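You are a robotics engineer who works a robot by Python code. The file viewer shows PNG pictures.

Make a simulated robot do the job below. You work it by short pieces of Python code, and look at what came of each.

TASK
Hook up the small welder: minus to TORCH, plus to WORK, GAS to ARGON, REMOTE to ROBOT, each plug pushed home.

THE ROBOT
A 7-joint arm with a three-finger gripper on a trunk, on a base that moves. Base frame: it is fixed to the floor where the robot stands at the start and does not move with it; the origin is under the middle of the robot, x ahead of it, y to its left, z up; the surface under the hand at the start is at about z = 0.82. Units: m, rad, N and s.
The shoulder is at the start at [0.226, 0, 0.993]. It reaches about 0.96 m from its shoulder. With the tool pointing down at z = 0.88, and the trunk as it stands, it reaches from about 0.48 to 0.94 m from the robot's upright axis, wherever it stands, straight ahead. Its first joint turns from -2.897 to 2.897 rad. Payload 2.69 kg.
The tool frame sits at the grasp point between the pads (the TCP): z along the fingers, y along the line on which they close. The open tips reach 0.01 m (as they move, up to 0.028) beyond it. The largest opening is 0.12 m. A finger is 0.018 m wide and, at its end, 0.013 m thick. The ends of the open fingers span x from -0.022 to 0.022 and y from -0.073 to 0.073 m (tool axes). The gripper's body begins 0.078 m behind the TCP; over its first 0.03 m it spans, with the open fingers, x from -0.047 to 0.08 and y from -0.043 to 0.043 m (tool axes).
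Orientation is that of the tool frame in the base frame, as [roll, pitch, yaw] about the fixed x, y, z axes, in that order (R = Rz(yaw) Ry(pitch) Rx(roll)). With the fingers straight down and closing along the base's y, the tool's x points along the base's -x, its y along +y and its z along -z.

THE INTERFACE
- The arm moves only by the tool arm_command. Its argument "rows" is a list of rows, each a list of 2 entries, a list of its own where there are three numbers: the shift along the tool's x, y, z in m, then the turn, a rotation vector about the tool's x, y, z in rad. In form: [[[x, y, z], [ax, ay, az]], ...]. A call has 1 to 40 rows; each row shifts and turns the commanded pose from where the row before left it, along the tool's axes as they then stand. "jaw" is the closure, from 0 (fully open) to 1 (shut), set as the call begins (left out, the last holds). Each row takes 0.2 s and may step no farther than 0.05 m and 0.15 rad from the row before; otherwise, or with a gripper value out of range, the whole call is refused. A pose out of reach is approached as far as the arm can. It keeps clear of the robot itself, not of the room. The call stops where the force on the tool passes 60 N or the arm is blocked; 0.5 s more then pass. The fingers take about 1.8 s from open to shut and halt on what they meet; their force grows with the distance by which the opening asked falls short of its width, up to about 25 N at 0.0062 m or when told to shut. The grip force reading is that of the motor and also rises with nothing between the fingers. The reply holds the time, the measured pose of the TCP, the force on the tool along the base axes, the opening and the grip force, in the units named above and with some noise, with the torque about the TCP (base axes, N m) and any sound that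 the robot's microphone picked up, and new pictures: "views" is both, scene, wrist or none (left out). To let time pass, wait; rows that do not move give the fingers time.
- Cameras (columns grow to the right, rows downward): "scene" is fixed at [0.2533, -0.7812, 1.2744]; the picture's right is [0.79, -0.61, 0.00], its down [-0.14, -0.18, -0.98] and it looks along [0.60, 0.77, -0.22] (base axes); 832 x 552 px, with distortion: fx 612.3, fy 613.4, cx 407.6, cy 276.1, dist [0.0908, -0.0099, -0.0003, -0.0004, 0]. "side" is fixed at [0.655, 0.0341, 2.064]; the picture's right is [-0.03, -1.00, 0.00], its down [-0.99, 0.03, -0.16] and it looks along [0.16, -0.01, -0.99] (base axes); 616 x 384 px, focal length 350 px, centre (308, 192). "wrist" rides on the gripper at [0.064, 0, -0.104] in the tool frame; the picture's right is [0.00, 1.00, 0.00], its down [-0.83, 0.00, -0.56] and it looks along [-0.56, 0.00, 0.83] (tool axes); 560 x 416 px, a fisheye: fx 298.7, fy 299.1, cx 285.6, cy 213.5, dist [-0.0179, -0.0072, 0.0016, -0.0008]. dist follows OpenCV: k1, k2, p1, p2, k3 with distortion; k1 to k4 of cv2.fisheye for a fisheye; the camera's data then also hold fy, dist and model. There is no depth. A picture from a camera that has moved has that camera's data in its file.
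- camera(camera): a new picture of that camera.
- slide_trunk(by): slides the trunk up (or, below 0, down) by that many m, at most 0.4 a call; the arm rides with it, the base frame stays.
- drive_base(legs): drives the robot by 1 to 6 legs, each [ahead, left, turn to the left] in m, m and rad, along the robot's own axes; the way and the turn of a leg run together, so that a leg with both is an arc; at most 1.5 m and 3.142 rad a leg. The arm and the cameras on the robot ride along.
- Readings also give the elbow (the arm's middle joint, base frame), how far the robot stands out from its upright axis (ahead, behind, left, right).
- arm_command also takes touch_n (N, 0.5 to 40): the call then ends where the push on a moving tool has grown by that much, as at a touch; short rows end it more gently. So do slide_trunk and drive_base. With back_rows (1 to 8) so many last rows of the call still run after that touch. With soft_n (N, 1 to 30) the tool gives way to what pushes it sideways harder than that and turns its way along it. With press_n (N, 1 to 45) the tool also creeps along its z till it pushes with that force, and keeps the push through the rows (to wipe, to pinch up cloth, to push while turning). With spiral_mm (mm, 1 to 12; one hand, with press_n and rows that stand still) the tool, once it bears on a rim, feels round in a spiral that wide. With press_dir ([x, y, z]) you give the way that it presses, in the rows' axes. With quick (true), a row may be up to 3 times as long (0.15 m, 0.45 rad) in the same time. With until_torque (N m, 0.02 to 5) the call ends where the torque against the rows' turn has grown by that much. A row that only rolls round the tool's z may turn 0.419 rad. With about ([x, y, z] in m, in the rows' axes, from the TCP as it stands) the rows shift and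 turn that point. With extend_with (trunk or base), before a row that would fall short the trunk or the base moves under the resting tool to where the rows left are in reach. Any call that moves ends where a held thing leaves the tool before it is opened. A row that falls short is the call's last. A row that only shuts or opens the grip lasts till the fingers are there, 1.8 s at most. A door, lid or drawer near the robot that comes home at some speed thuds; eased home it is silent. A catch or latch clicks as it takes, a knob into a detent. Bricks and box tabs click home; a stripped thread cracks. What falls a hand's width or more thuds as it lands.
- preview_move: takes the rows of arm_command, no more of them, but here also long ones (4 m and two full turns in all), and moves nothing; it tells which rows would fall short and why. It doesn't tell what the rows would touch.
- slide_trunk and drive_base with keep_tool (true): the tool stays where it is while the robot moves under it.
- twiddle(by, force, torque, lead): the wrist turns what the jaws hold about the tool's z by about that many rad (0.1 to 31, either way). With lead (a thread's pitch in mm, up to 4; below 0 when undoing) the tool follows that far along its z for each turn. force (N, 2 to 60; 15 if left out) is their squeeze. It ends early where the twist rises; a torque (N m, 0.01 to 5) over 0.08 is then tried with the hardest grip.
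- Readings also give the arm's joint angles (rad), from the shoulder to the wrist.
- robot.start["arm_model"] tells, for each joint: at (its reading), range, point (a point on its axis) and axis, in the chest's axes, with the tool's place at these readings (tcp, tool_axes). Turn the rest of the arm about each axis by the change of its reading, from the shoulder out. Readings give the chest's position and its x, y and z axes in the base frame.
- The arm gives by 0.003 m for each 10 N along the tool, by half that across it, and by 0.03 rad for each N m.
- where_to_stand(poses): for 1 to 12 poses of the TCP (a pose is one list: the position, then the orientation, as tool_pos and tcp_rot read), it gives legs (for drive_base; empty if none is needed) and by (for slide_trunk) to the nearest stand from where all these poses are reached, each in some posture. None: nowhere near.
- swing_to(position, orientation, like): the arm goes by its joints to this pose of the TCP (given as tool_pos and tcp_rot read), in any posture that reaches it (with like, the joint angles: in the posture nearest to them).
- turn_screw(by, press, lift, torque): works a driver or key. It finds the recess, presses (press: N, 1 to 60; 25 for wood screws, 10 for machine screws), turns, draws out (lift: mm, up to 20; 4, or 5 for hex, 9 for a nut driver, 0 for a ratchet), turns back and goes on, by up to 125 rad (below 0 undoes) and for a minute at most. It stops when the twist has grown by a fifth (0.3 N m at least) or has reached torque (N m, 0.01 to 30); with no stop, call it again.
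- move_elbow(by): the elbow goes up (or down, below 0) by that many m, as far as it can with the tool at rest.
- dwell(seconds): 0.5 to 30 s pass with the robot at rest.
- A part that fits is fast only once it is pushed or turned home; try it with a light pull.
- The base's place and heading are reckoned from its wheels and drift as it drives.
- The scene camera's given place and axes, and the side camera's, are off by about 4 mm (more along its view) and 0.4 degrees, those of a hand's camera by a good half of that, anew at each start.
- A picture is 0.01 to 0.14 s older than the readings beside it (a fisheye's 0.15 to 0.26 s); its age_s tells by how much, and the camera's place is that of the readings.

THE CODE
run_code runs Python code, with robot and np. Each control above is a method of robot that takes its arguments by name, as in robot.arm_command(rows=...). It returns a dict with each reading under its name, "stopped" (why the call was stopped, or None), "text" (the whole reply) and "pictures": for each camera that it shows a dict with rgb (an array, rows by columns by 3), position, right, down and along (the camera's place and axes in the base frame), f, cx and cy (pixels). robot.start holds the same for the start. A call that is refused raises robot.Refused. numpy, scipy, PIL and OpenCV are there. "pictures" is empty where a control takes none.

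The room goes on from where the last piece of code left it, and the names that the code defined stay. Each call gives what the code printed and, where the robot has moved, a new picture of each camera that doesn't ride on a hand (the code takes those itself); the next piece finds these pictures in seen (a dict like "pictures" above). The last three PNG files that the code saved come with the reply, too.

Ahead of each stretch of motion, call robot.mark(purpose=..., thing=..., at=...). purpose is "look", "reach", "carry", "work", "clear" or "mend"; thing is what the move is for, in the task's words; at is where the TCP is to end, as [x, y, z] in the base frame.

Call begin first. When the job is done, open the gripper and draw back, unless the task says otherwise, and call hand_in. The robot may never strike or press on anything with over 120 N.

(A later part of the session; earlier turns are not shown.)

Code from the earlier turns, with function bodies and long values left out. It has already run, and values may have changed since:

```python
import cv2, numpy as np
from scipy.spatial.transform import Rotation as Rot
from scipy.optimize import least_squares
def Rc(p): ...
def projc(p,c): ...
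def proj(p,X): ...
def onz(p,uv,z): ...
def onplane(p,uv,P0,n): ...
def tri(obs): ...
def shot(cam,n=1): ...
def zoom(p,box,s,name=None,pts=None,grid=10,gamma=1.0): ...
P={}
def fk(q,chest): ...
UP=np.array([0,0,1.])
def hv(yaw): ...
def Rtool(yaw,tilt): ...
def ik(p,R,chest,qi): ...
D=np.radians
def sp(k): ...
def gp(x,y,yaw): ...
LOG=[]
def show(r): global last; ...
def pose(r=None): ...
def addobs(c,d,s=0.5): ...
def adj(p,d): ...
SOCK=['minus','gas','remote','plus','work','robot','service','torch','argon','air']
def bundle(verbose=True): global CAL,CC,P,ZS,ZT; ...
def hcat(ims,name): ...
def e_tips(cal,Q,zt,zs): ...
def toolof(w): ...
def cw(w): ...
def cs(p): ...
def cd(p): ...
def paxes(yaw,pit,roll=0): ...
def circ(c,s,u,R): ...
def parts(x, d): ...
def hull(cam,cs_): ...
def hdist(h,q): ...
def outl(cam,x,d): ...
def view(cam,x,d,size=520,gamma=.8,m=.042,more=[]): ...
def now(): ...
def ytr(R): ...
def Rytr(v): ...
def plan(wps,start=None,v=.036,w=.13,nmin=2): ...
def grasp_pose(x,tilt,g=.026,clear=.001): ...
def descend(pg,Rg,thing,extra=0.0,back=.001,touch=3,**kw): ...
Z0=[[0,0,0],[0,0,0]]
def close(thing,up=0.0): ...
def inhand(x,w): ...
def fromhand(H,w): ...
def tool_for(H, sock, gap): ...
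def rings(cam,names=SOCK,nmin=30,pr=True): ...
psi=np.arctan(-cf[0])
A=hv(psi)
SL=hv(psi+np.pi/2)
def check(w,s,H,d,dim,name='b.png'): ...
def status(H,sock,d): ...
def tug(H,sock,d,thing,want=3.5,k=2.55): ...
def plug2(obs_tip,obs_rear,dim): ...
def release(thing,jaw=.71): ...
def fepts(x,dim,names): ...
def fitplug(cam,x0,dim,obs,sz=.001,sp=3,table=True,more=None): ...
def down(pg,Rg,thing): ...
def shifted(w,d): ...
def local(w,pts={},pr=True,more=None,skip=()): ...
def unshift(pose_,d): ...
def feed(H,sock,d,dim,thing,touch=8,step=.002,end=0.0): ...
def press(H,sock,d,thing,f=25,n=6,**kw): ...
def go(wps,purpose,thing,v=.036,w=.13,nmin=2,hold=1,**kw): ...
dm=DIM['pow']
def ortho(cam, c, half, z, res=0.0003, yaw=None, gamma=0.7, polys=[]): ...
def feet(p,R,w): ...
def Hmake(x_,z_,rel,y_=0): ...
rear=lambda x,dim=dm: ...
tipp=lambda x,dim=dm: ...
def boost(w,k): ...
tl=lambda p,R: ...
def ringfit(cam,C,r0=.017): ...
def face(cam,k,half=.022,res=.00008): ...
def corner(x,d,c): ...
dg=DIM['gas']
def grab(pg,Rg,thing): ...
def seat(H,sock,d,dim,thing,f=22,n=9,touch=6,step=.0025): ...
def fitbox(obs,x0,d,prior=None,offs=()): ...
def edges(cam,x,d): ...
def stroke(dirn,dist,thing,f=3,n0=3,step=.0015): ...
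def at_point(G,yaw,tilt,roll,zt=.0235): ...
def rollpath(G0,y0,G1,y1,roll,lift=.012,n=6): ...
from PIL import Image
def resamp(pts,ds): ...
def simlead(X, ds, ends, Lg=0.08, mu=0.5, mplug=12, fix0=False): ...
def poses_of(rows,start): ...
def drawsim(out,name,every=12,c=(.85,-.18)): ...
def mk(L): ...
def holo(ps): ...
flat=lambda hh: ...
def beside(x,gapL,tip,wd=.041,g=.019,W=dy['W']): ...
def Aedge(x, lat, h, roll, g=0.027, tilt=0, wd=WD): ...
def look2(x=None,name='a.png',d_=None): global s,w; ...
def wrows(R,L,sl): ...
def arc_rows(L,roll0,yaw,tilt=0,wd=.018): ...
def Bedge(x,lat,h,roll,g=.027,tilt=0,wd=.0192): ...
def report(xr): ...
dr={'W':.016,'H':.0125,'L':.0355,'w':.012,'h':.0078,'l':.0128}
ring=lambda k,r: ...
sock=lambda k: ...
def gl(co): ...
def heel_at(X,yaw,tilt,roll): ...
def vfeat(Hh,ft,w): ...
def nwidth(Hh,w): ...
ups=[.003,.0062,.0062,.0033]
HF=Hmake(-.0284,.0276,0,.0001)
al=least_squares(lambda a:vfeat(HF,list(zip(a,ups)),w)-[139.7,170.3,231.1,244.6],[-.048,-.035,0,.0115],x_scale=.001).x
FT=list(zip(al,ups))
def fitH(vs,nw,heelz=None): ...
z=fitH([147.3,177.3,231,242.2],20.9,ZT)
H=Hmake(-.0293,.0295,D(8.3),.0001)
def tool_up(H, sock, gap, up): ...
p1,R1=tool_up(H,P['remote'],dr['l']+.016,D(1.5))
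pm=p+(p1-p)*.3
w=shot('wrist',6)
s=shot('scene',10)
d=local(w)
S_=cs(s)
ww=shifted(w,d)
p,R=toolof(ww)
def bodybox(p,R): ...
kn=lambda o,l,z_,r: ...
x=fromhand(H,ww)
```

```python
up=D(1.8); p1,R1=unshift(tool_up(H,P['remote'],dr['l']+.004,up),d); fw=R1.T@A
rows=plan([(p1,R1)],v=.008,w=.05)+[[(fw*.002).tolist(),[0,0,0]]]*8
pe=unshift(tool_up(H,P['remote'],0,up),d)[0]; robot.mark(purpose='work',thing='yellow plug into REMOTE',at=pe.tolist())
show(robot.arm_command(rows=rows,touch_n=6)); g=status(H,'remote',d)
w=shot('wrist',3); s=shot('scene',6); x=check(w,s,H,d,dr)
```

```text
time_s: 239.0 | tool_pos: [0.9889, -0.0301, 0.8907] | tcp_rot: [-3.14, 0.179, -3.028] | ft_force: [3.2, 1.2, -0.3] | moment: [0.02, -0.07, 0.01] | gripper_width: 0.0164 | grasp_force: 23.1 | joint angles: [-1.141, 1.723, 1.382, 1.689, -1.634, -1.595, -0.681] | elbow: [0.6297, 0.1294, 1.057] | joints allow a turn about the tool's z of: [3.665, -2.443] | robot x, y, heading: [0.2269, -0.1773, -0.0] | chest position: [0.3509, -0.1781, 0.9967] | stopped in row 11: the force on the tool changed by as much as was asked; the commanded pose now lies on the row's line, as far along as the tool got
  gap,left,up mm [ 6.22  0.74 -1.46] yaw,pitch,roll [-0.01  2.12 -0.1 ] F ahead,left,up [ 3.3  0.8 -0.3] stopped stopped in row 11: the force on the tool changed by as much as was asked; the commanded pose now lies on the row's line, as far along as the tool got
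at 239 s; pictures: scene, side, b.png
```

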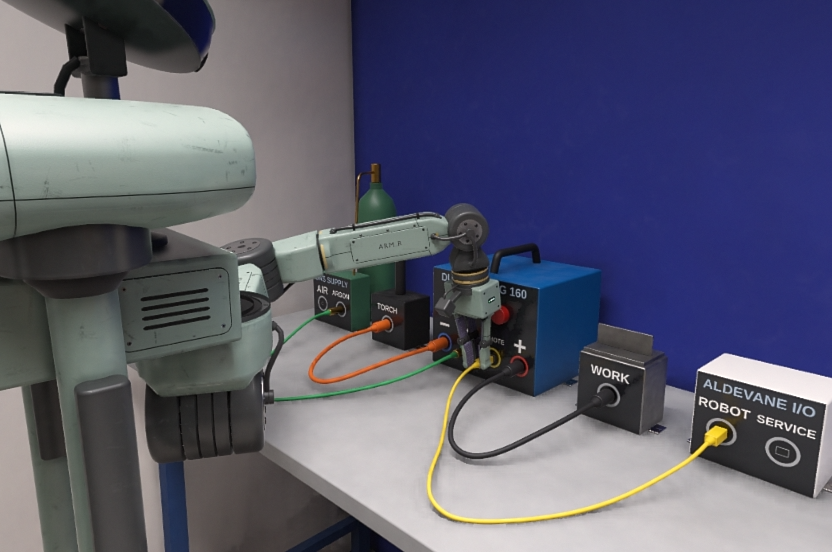

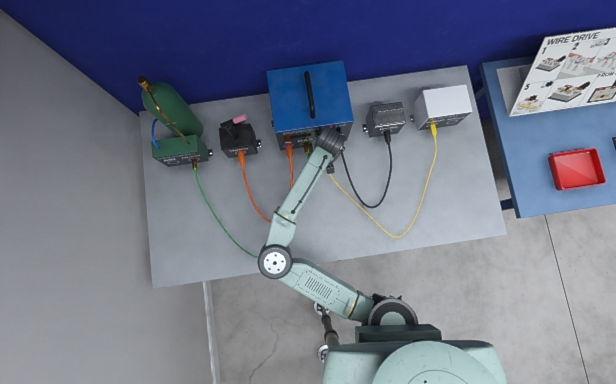

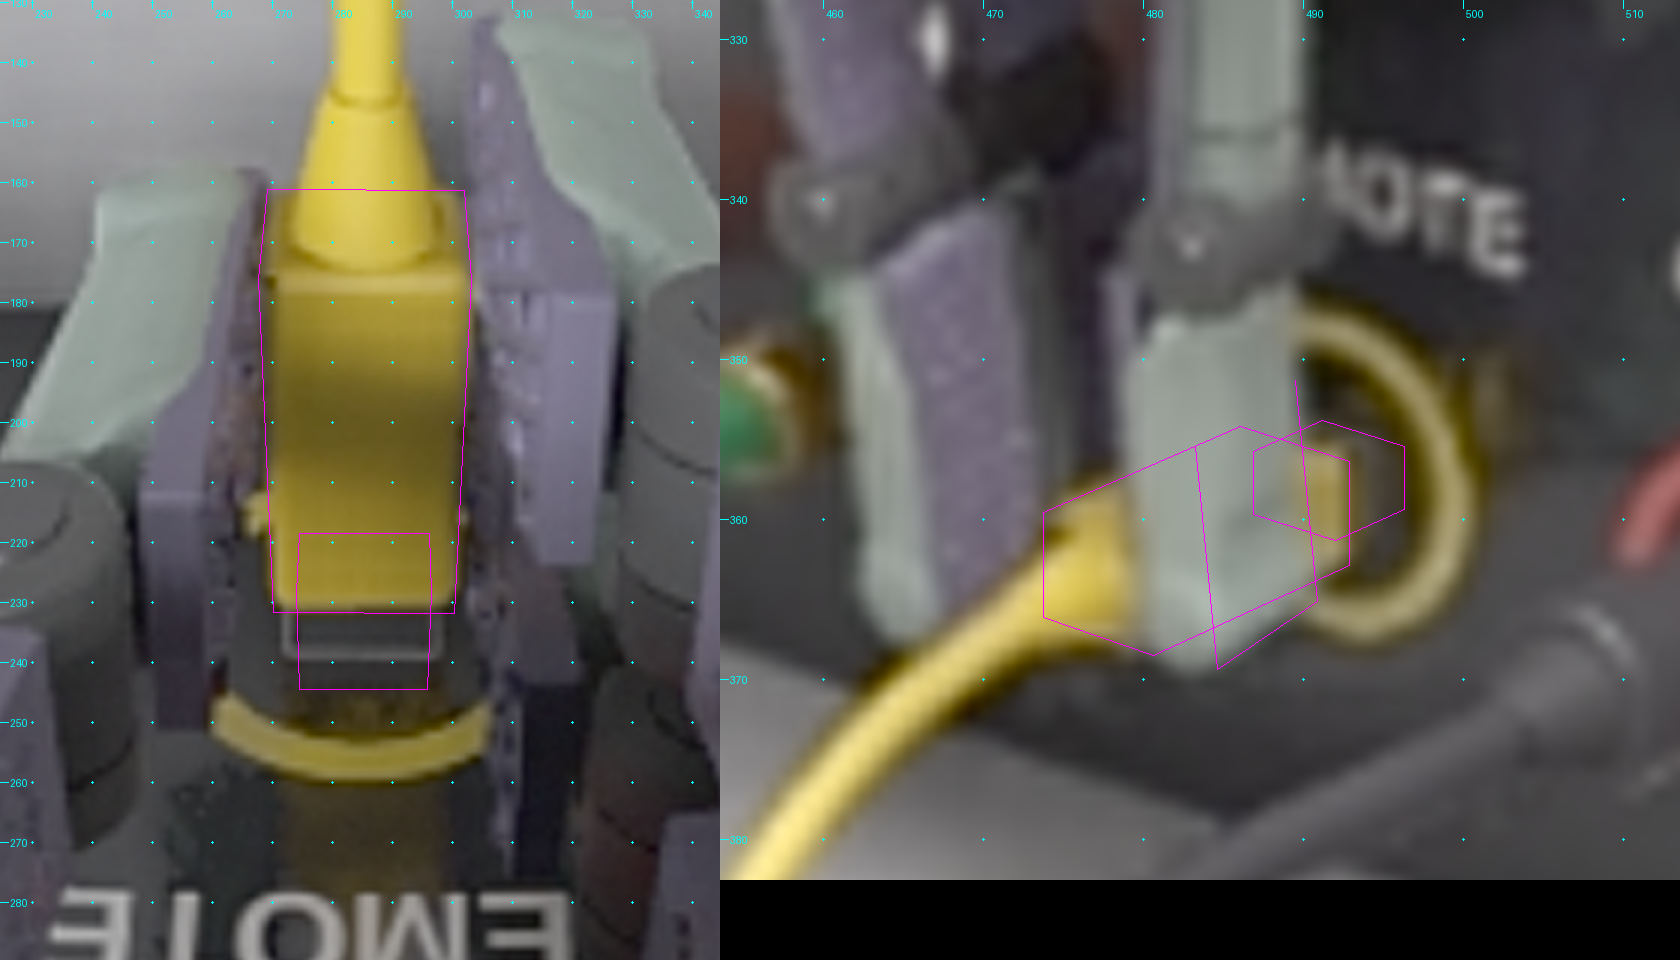

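```python
p,R=now(); rv=Rot.from_matrix(Rtool(0,0).T@Rtool(0,D(.2))).as_rotvec().tolist()
robot.mark(purpose='work',thing='yellow plug into REMOTE',at=pe.tolist())
show(robot.arm_command(rows=[Z0]+[[[0,0,0],rv]]*2+[Z0]*6,press_n=22,press_dir=(R.T@A).tolist(),about=(H[0]+H[1][:,0]*.008).tolist())); g=status(H,'remote',d)
w=shot('wrist',3); s=shot('scene',6); x=check(w,s,H,d,dr)
zoom(s,(435,270,530,380),8,'a.png',gamma=.8)
```

```text
time_s: 241.1 | tool_pos: [0.9977, -0.0289, 0.8919] | tcp_rot: [-3.141, 0.163, -3.028] | ft_force: [-22.8, -1.2, 1.4] | mean force: [-17.14, -1.1, 1.46] | moment: [-0.09, 0.56, 0.11] | gripper_width: 0.016 | grasp_force: 23.0 | joint angles: [-1.108, 1.721, 1.388, 1.637, -1.635, -1.614, -0.66] | elbow: [0.6422, 0.1233, 1.0573] | joints allow a turn about the tool's z of: [3.665, -2.443] | robot x, y, heading: [0.2267, -0.1774, -0.0] | chest position: [0.3504, -0.1777, 0.9968] | heard: snap
  gap,left,up mm [-0.44  1.28 -0.15] yaw,pitch,roll [0.01 1.02 0.12] F ahead,left,up [-17.2   0.9   1.5] stopped None
at 241 s; pictures: scene, side, b.png, a.png
```

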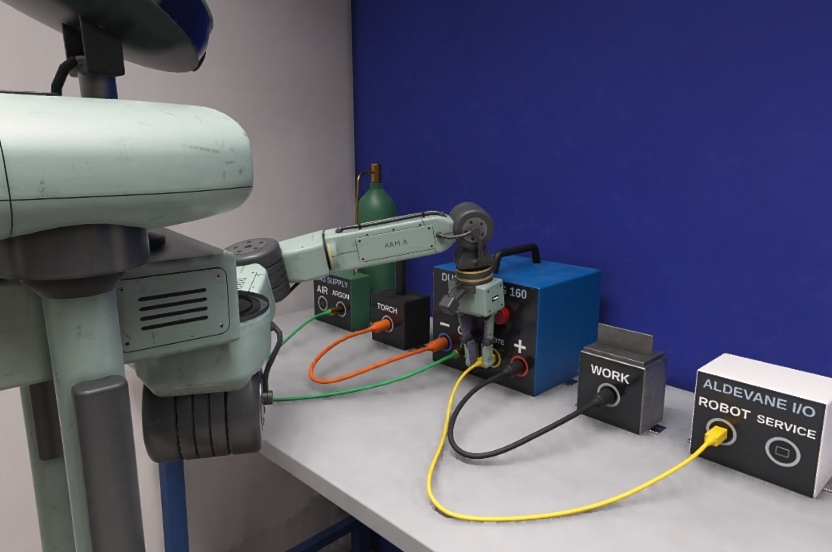

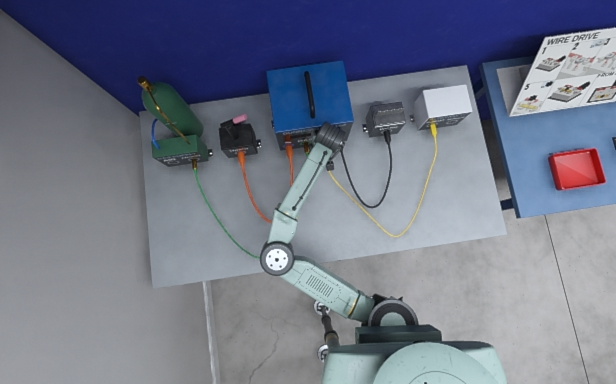

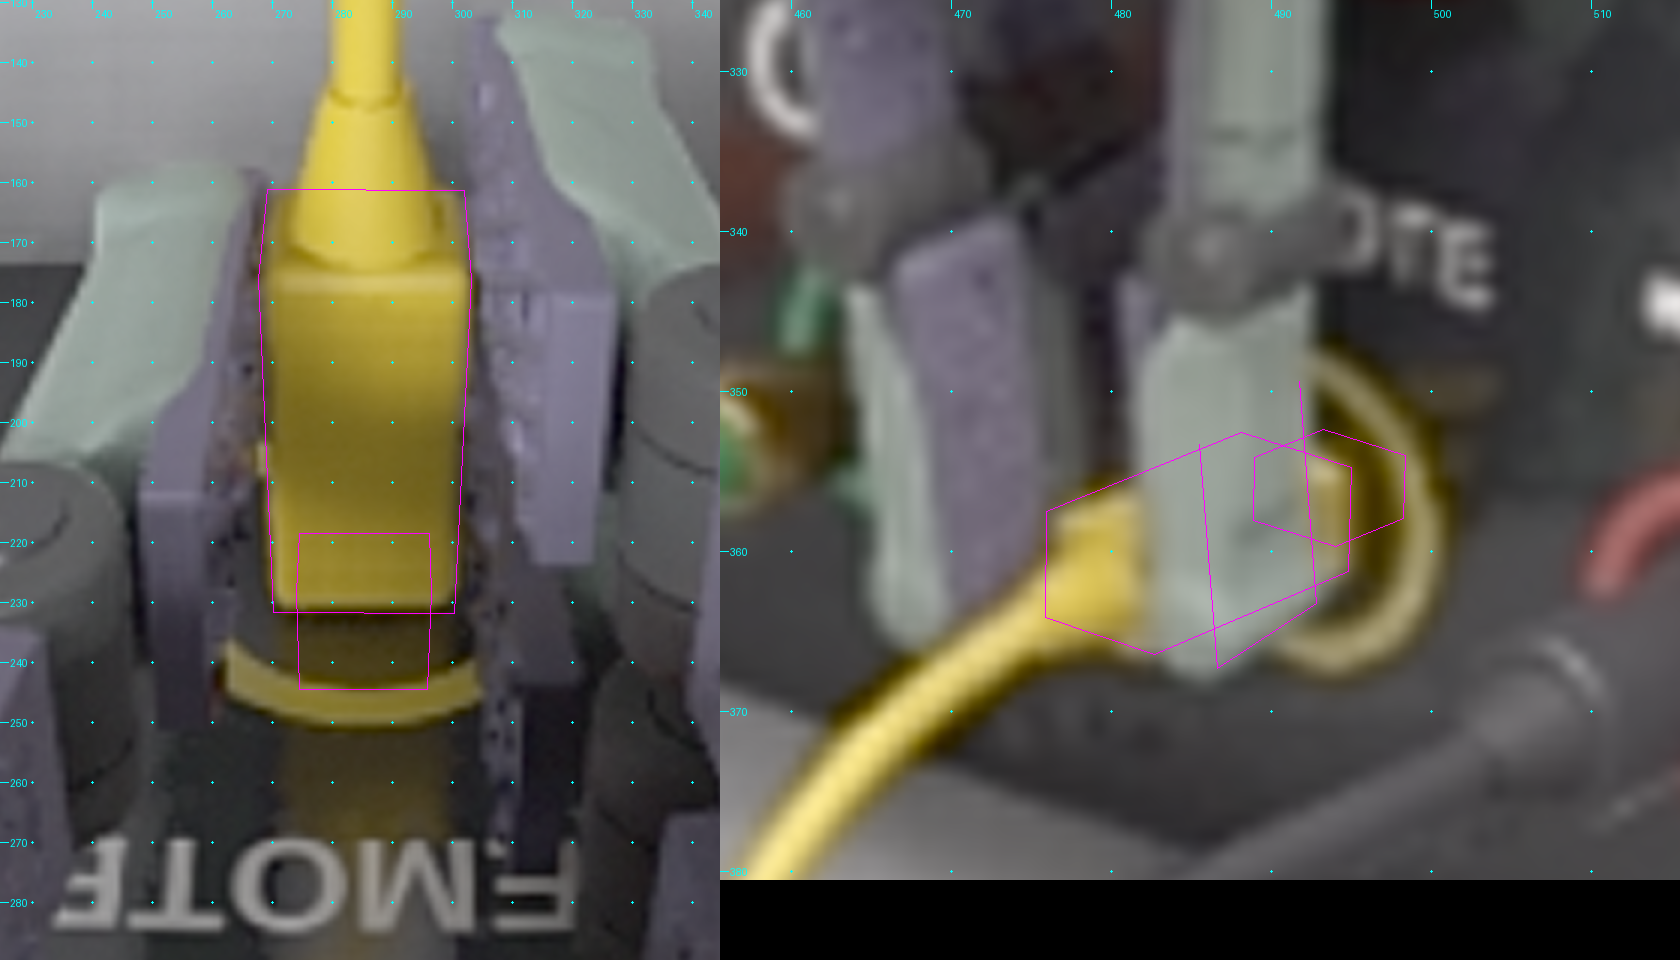

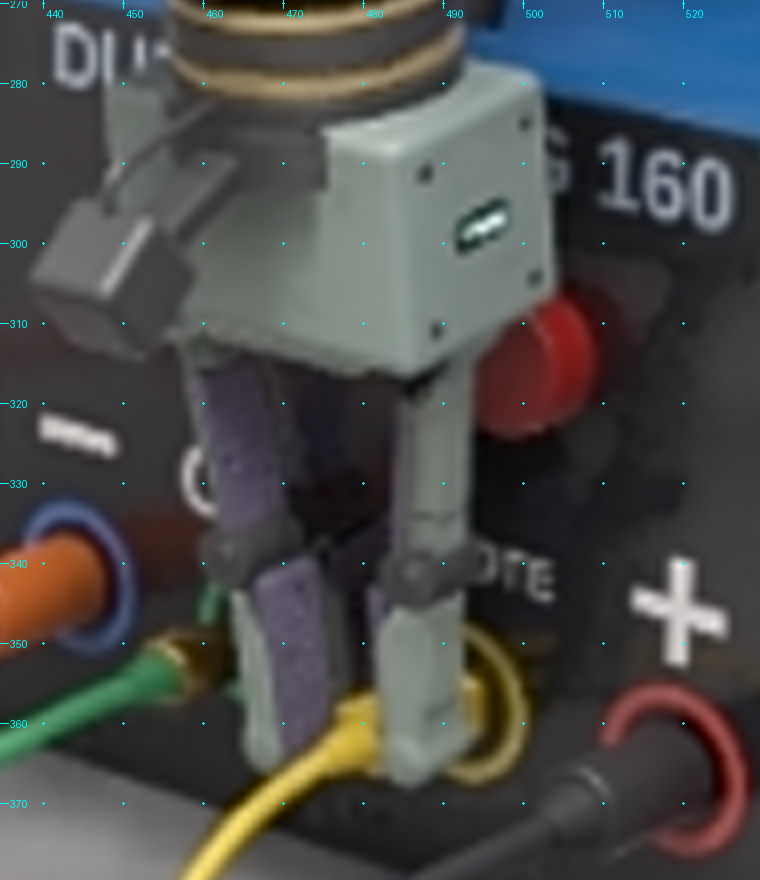

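```python
g=tug(H,'remote',d,'yellow plug in REMOTE, light pull',2.5)
w=shot('wrist',3); s=shot('scene',4); x=check(w,s,H,d,dr)
fa=np.array(last['ft_force'])@A; print(fa)
if g<.002 and fa>1.2:
    p,R=now(); wH=[(p+UP*.035-A*.028,R),(np.array([.82,-.12,1.08]),Rtool(psi,D(15)))]
    robot.mark(purpose='clear',thing='yellow plug in REMOTE',at=wH[-1][0].tolist())
    show(robot.arm_command(rows=[Z0],jaw=.72))
    go(wH,'clear','yellow plug in REMOTE',v=.032)
    w=shot('wrist',4); Image.fromarray(w['rgb']).resize((1120,832),Image.LANCZOS).save('w.png')
```

```text
time_s: 242.2 | tool_pos: [0.9961, -0.0295, 0.8916] | tcp_rot: [-3.139, 0.19, -3.03] | ft_force: [3.0, -0.2, 1.9] | mean force: [2.92, -0.04, 1.66] | moment: [0.02, -0.06, 0.02] | gripper_width: 0.016 | grasp_force: 22.9 | joint angles: [-1.129, 1.714, 1.379, 1.67, -1.618, -1.597, -0.67] | elbow: [0.6354, 0.1256, 1.054] | joints allow a turn about the tool's z of: [3.665, -2.443] | robot x, y, heading: [0.2269, -0.1773, -0.0] | chest position: [0.3522, -0.1775, 0.9962]
  gap,left,up mm [-0.79 -0.38 -0.59] yaw,pitch,roll [-0.19  2.5  -0.1 ] F ahead,left,up [ 2.9 -0.4  1.7] stopped None
2.9554858000550532
time_s: 243.0 | tool_pos: [0.993, -0.0305, 0.8914] | tcp_rot: [3.137, 0.183, -3.032] | ft_force: [-0.4, 0.4, -0.2] | mean force: [0.93, -0.17, 0.38] | moment: [-0.04, 0.02, 0.01] | gripper_width: 0.0332 | grasp_force: 0.0 | joint angles: [-1.127, 1.717, 1.381, 1.674, -1.62, -1.602, -0.675] | elbow: [0.6346, 0.1273, 1.056] | joints allow a turn about the tool's z of: [3.665, -2.443] | robot x, y, heading: [0.2267, -0.1773, -0.0] | chest position: [0.3519, -0.1776, 0.9962]
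time_s: 245.7 | tool_pos: [0.8195, -0.1175, 1.0803] | tcp_rot: [3.14, 0.262, -3.028] | ft_force: [0.1, 0.2, -0.5] | moment: [0.01, 0.0, -0.03] | gripper_width: 0.0332 | grasp_force: 0.2 | joint angles: [-1.342, 1.967, 0.876, 2.032, -2.04, -1.808, -1.016] | elbow: [0.5513, 0.132, 1.1582] | joints allow a turn about the tool's z of: [4.014, -0.175] | robot x, y, heading: [0.2268, -0.1773, -0.0] | chest position: [0.352, -0.1775, 0.9967]
12 rows; now [ 0.8196 -0.118   1.0808] [ 6.68 14.99  0.09] err mm [-0.4  2.   0.8] deg [-0.1  -0.01  0.09]
at 246 s; pictures: scene, side, b.png, w.png
```

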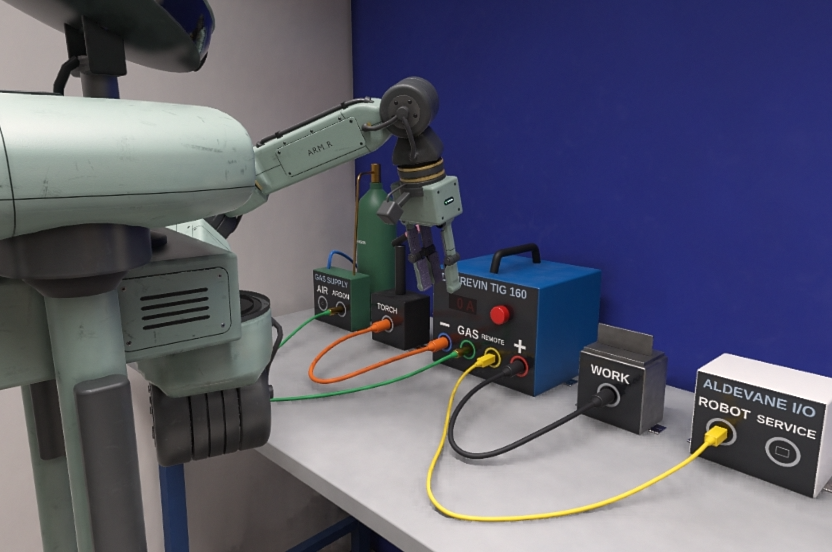

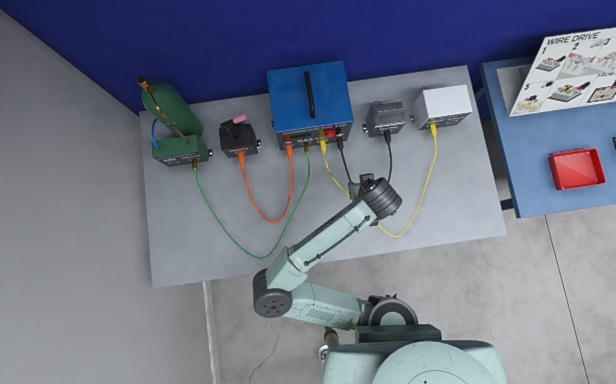

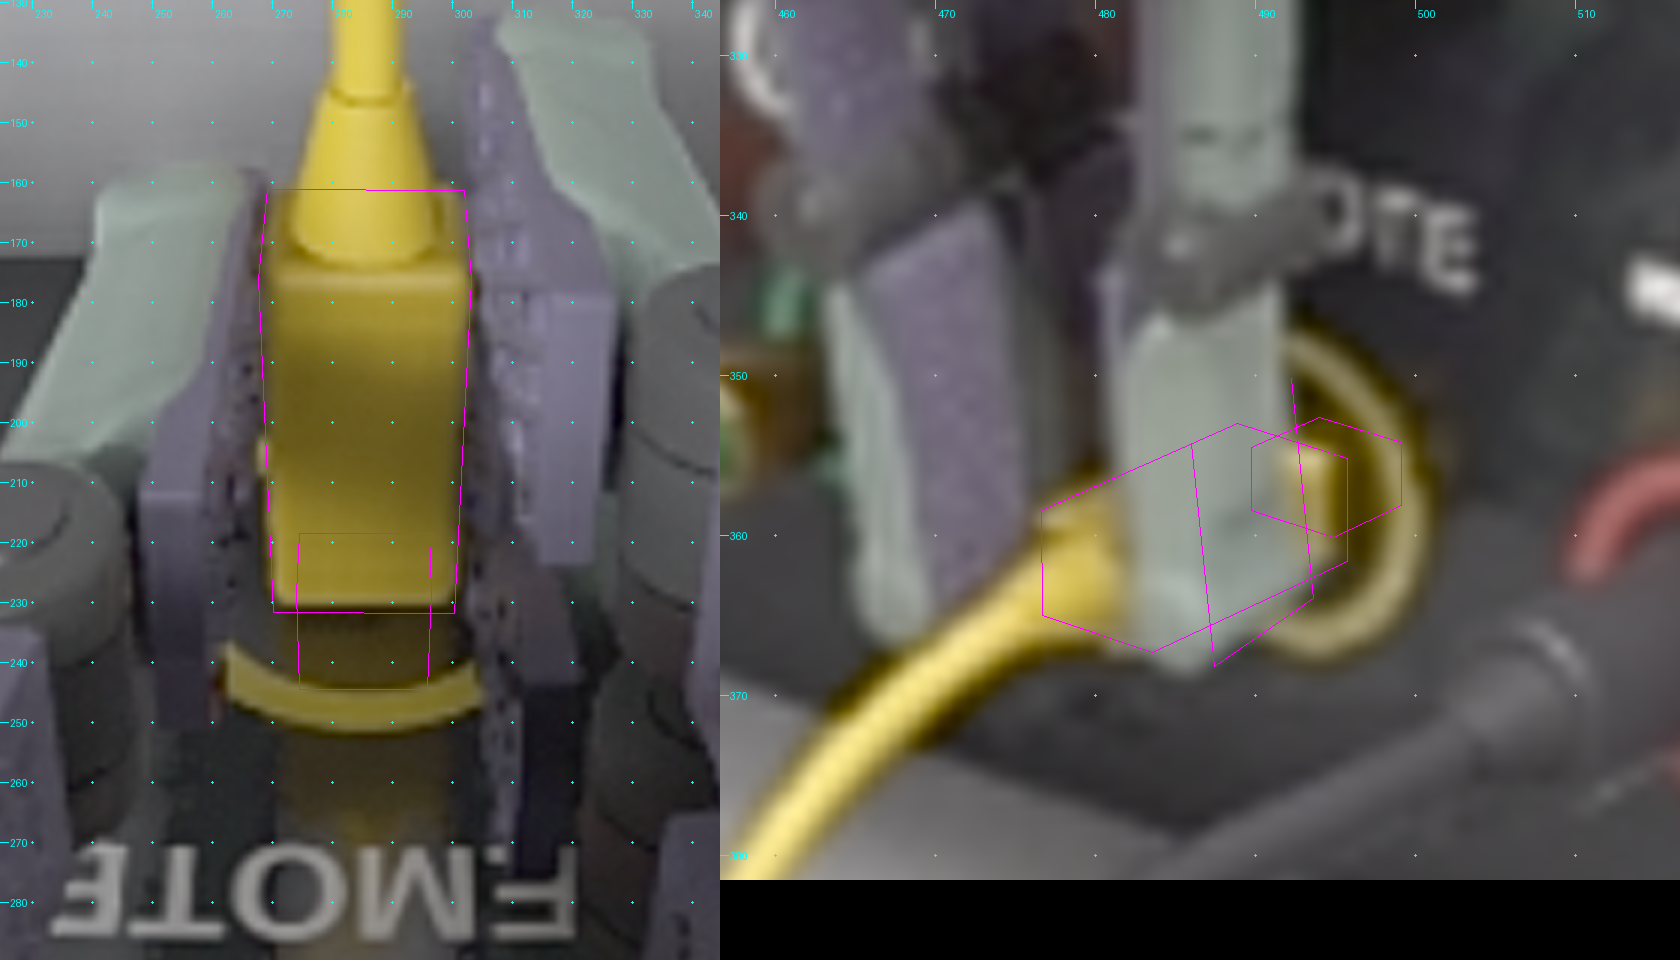

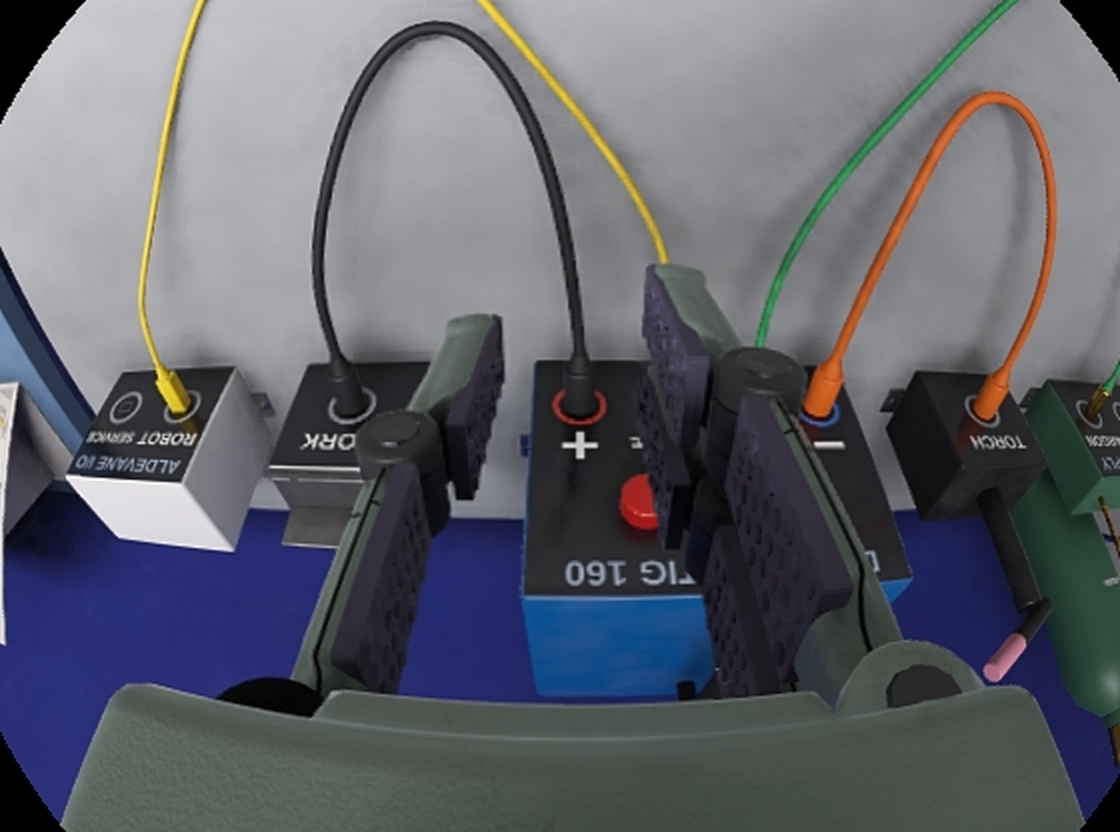

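```python
s=shot('scene',12); S_=cs(s); print(SOCK)
dd={'minus':dm,'torch':dm,'plus':dm,'work':dm,'gas':dg,'argon':dg,'remote':dr,'robot':dr}
ims=[view(S_,np.r_[P[k],psi,0],v,size=440,gamma=.65) for k,v in dd.items()]
hcat(ims[:4],'a.png'); hcat(ims[4:],'b.png')
s0=robot.start['pictures'].get('scene')
if s0 is not None:
    o=Image.new('RGB',(1650,1200)); o.paste(zoom(s0,(280,250,830,450),3,None,grid=0),(0,0)); o.paste(zoom(s,(280,250,830,450),3,None,grid=0),(0,600)); o.save('c.png')
print([ (l['time_s'],l['text'].split('heard')[1][:20]) for l in LOG if 'heard' in l['text']])
print(max(np.linalg.norm(l['ft_force']) for l in LOG))
```

```text
['minus', 'gas', 'remote', 'plus', 'work', 'robot', 'service', 'torch', 'argon', 'air']
[(18.9, ': snap'), (38.7, ': snap'), (60.6, ': snap'), (86.1, ': snap'), (111.2, ': snap'), (134.4, ': snap'), (202.9, ': snap'), (241.1, ': snap')]
24.395286429964294
at 246 s; pictures: a.png, b.png, c.png
```

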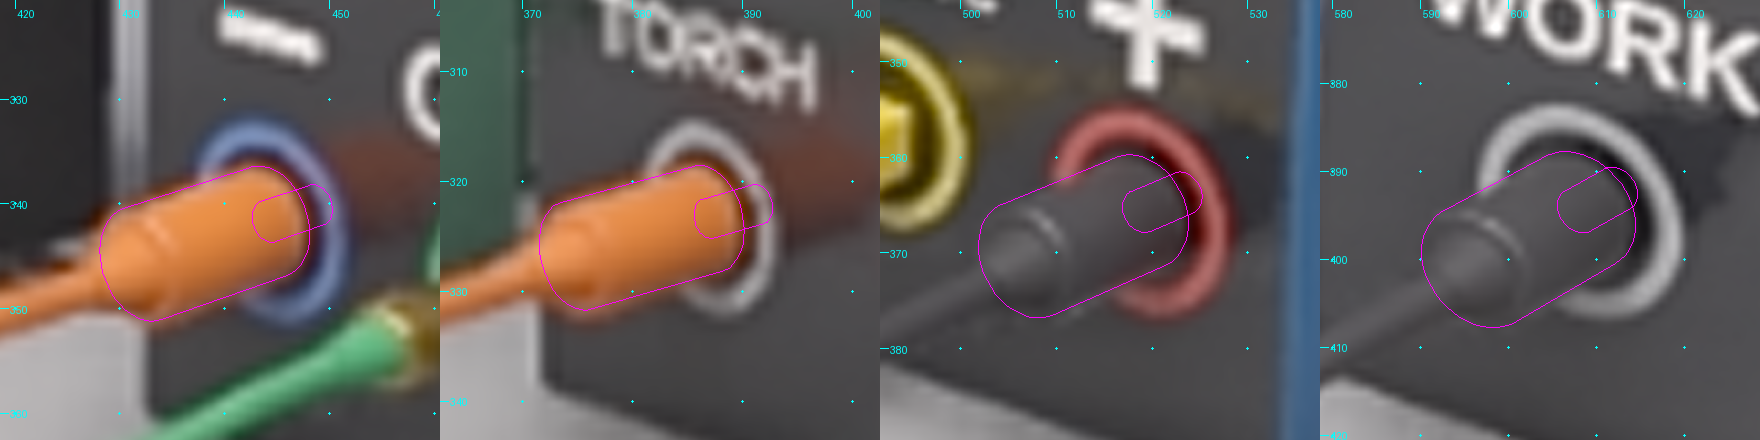

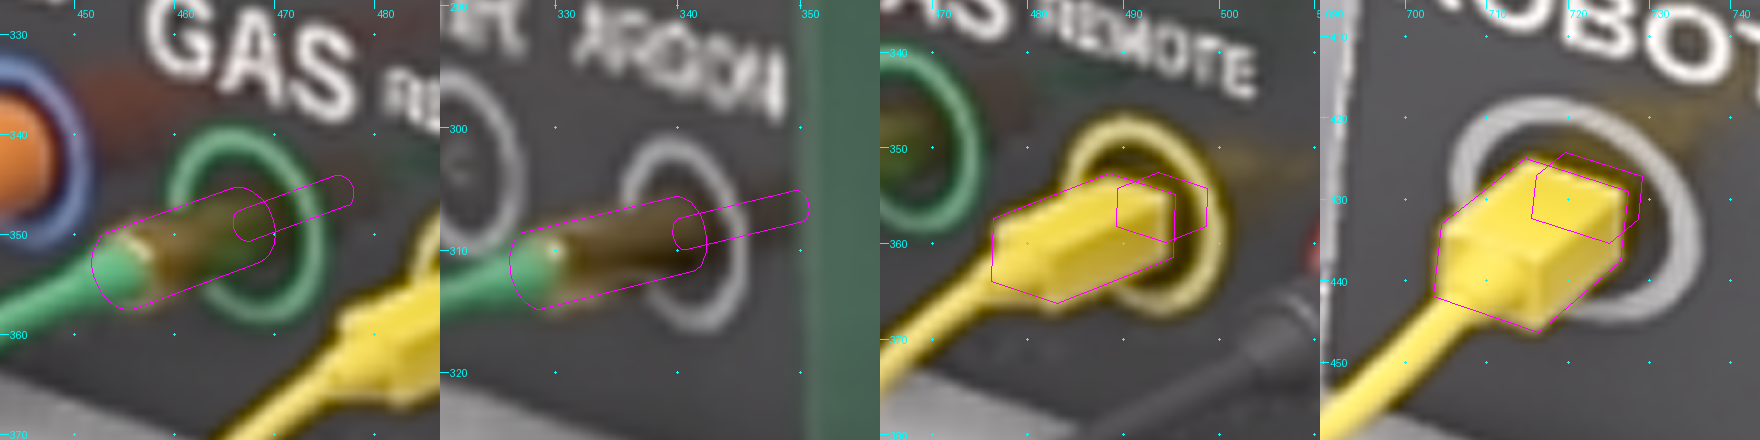

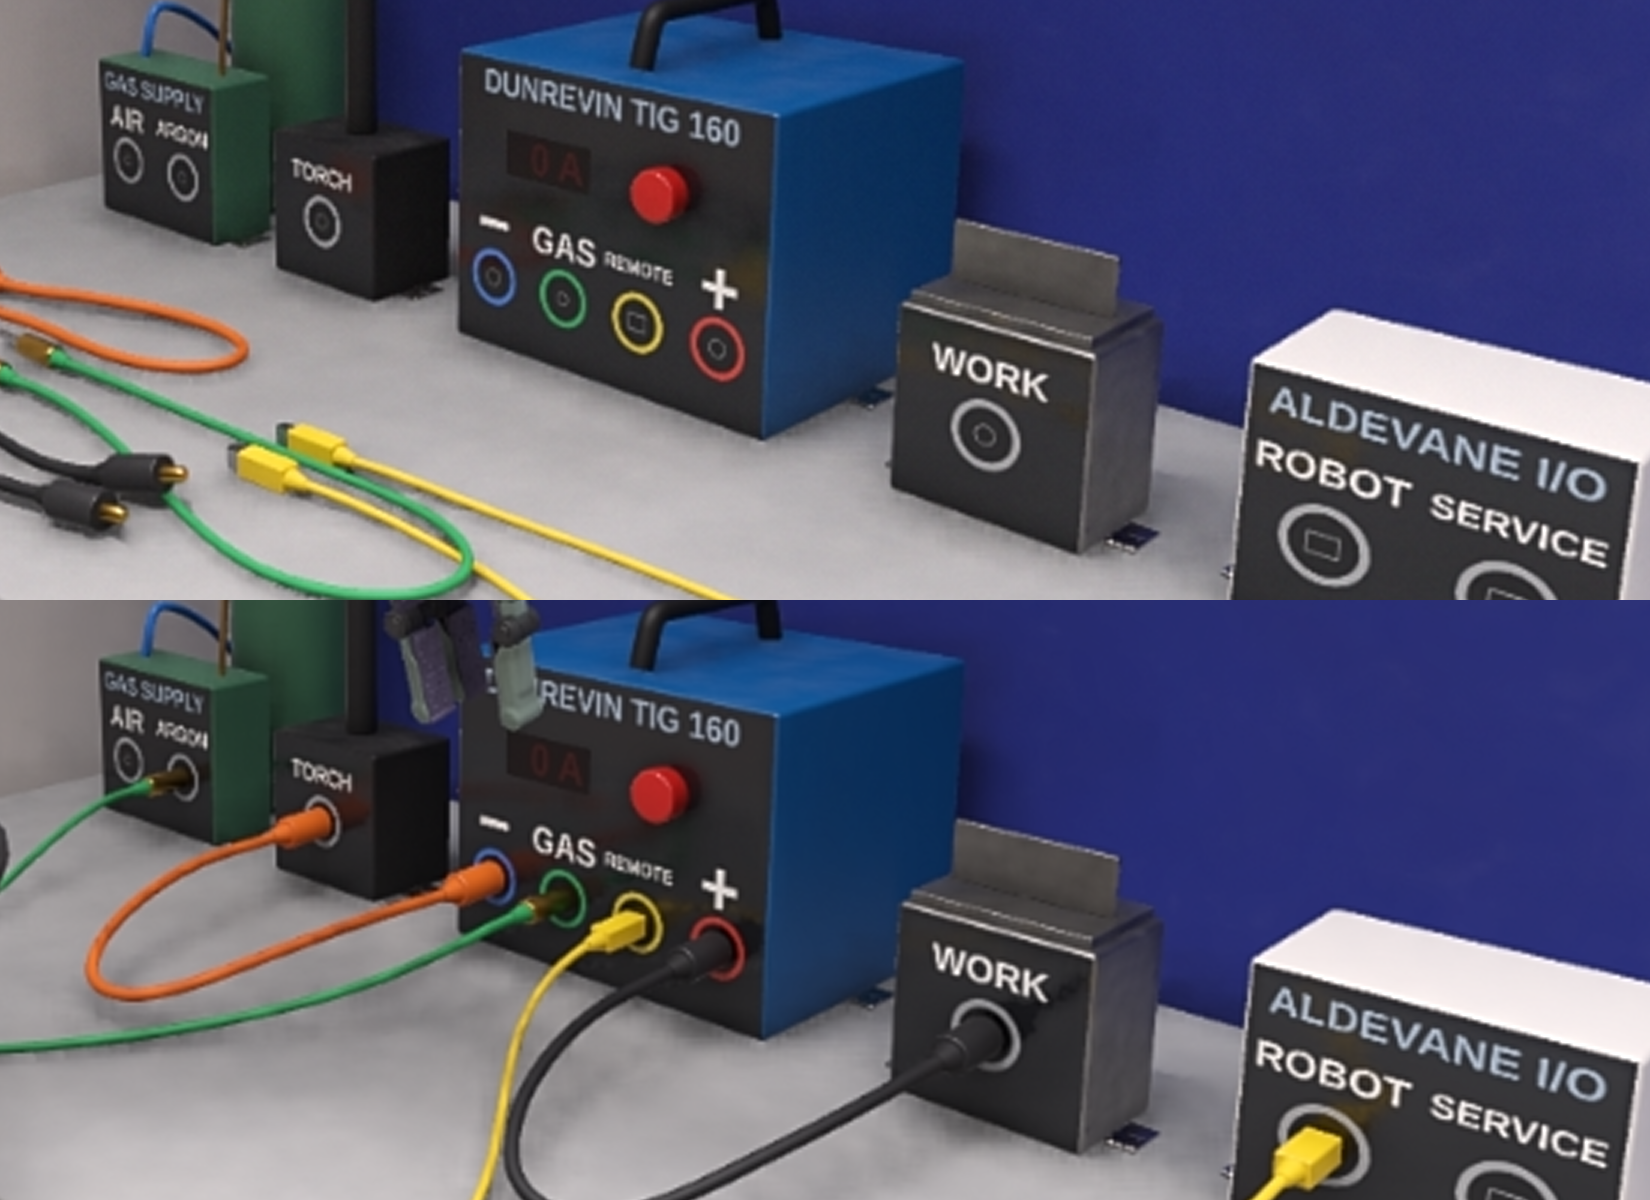

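Request:
hand_in()

```text
Handed in.
```

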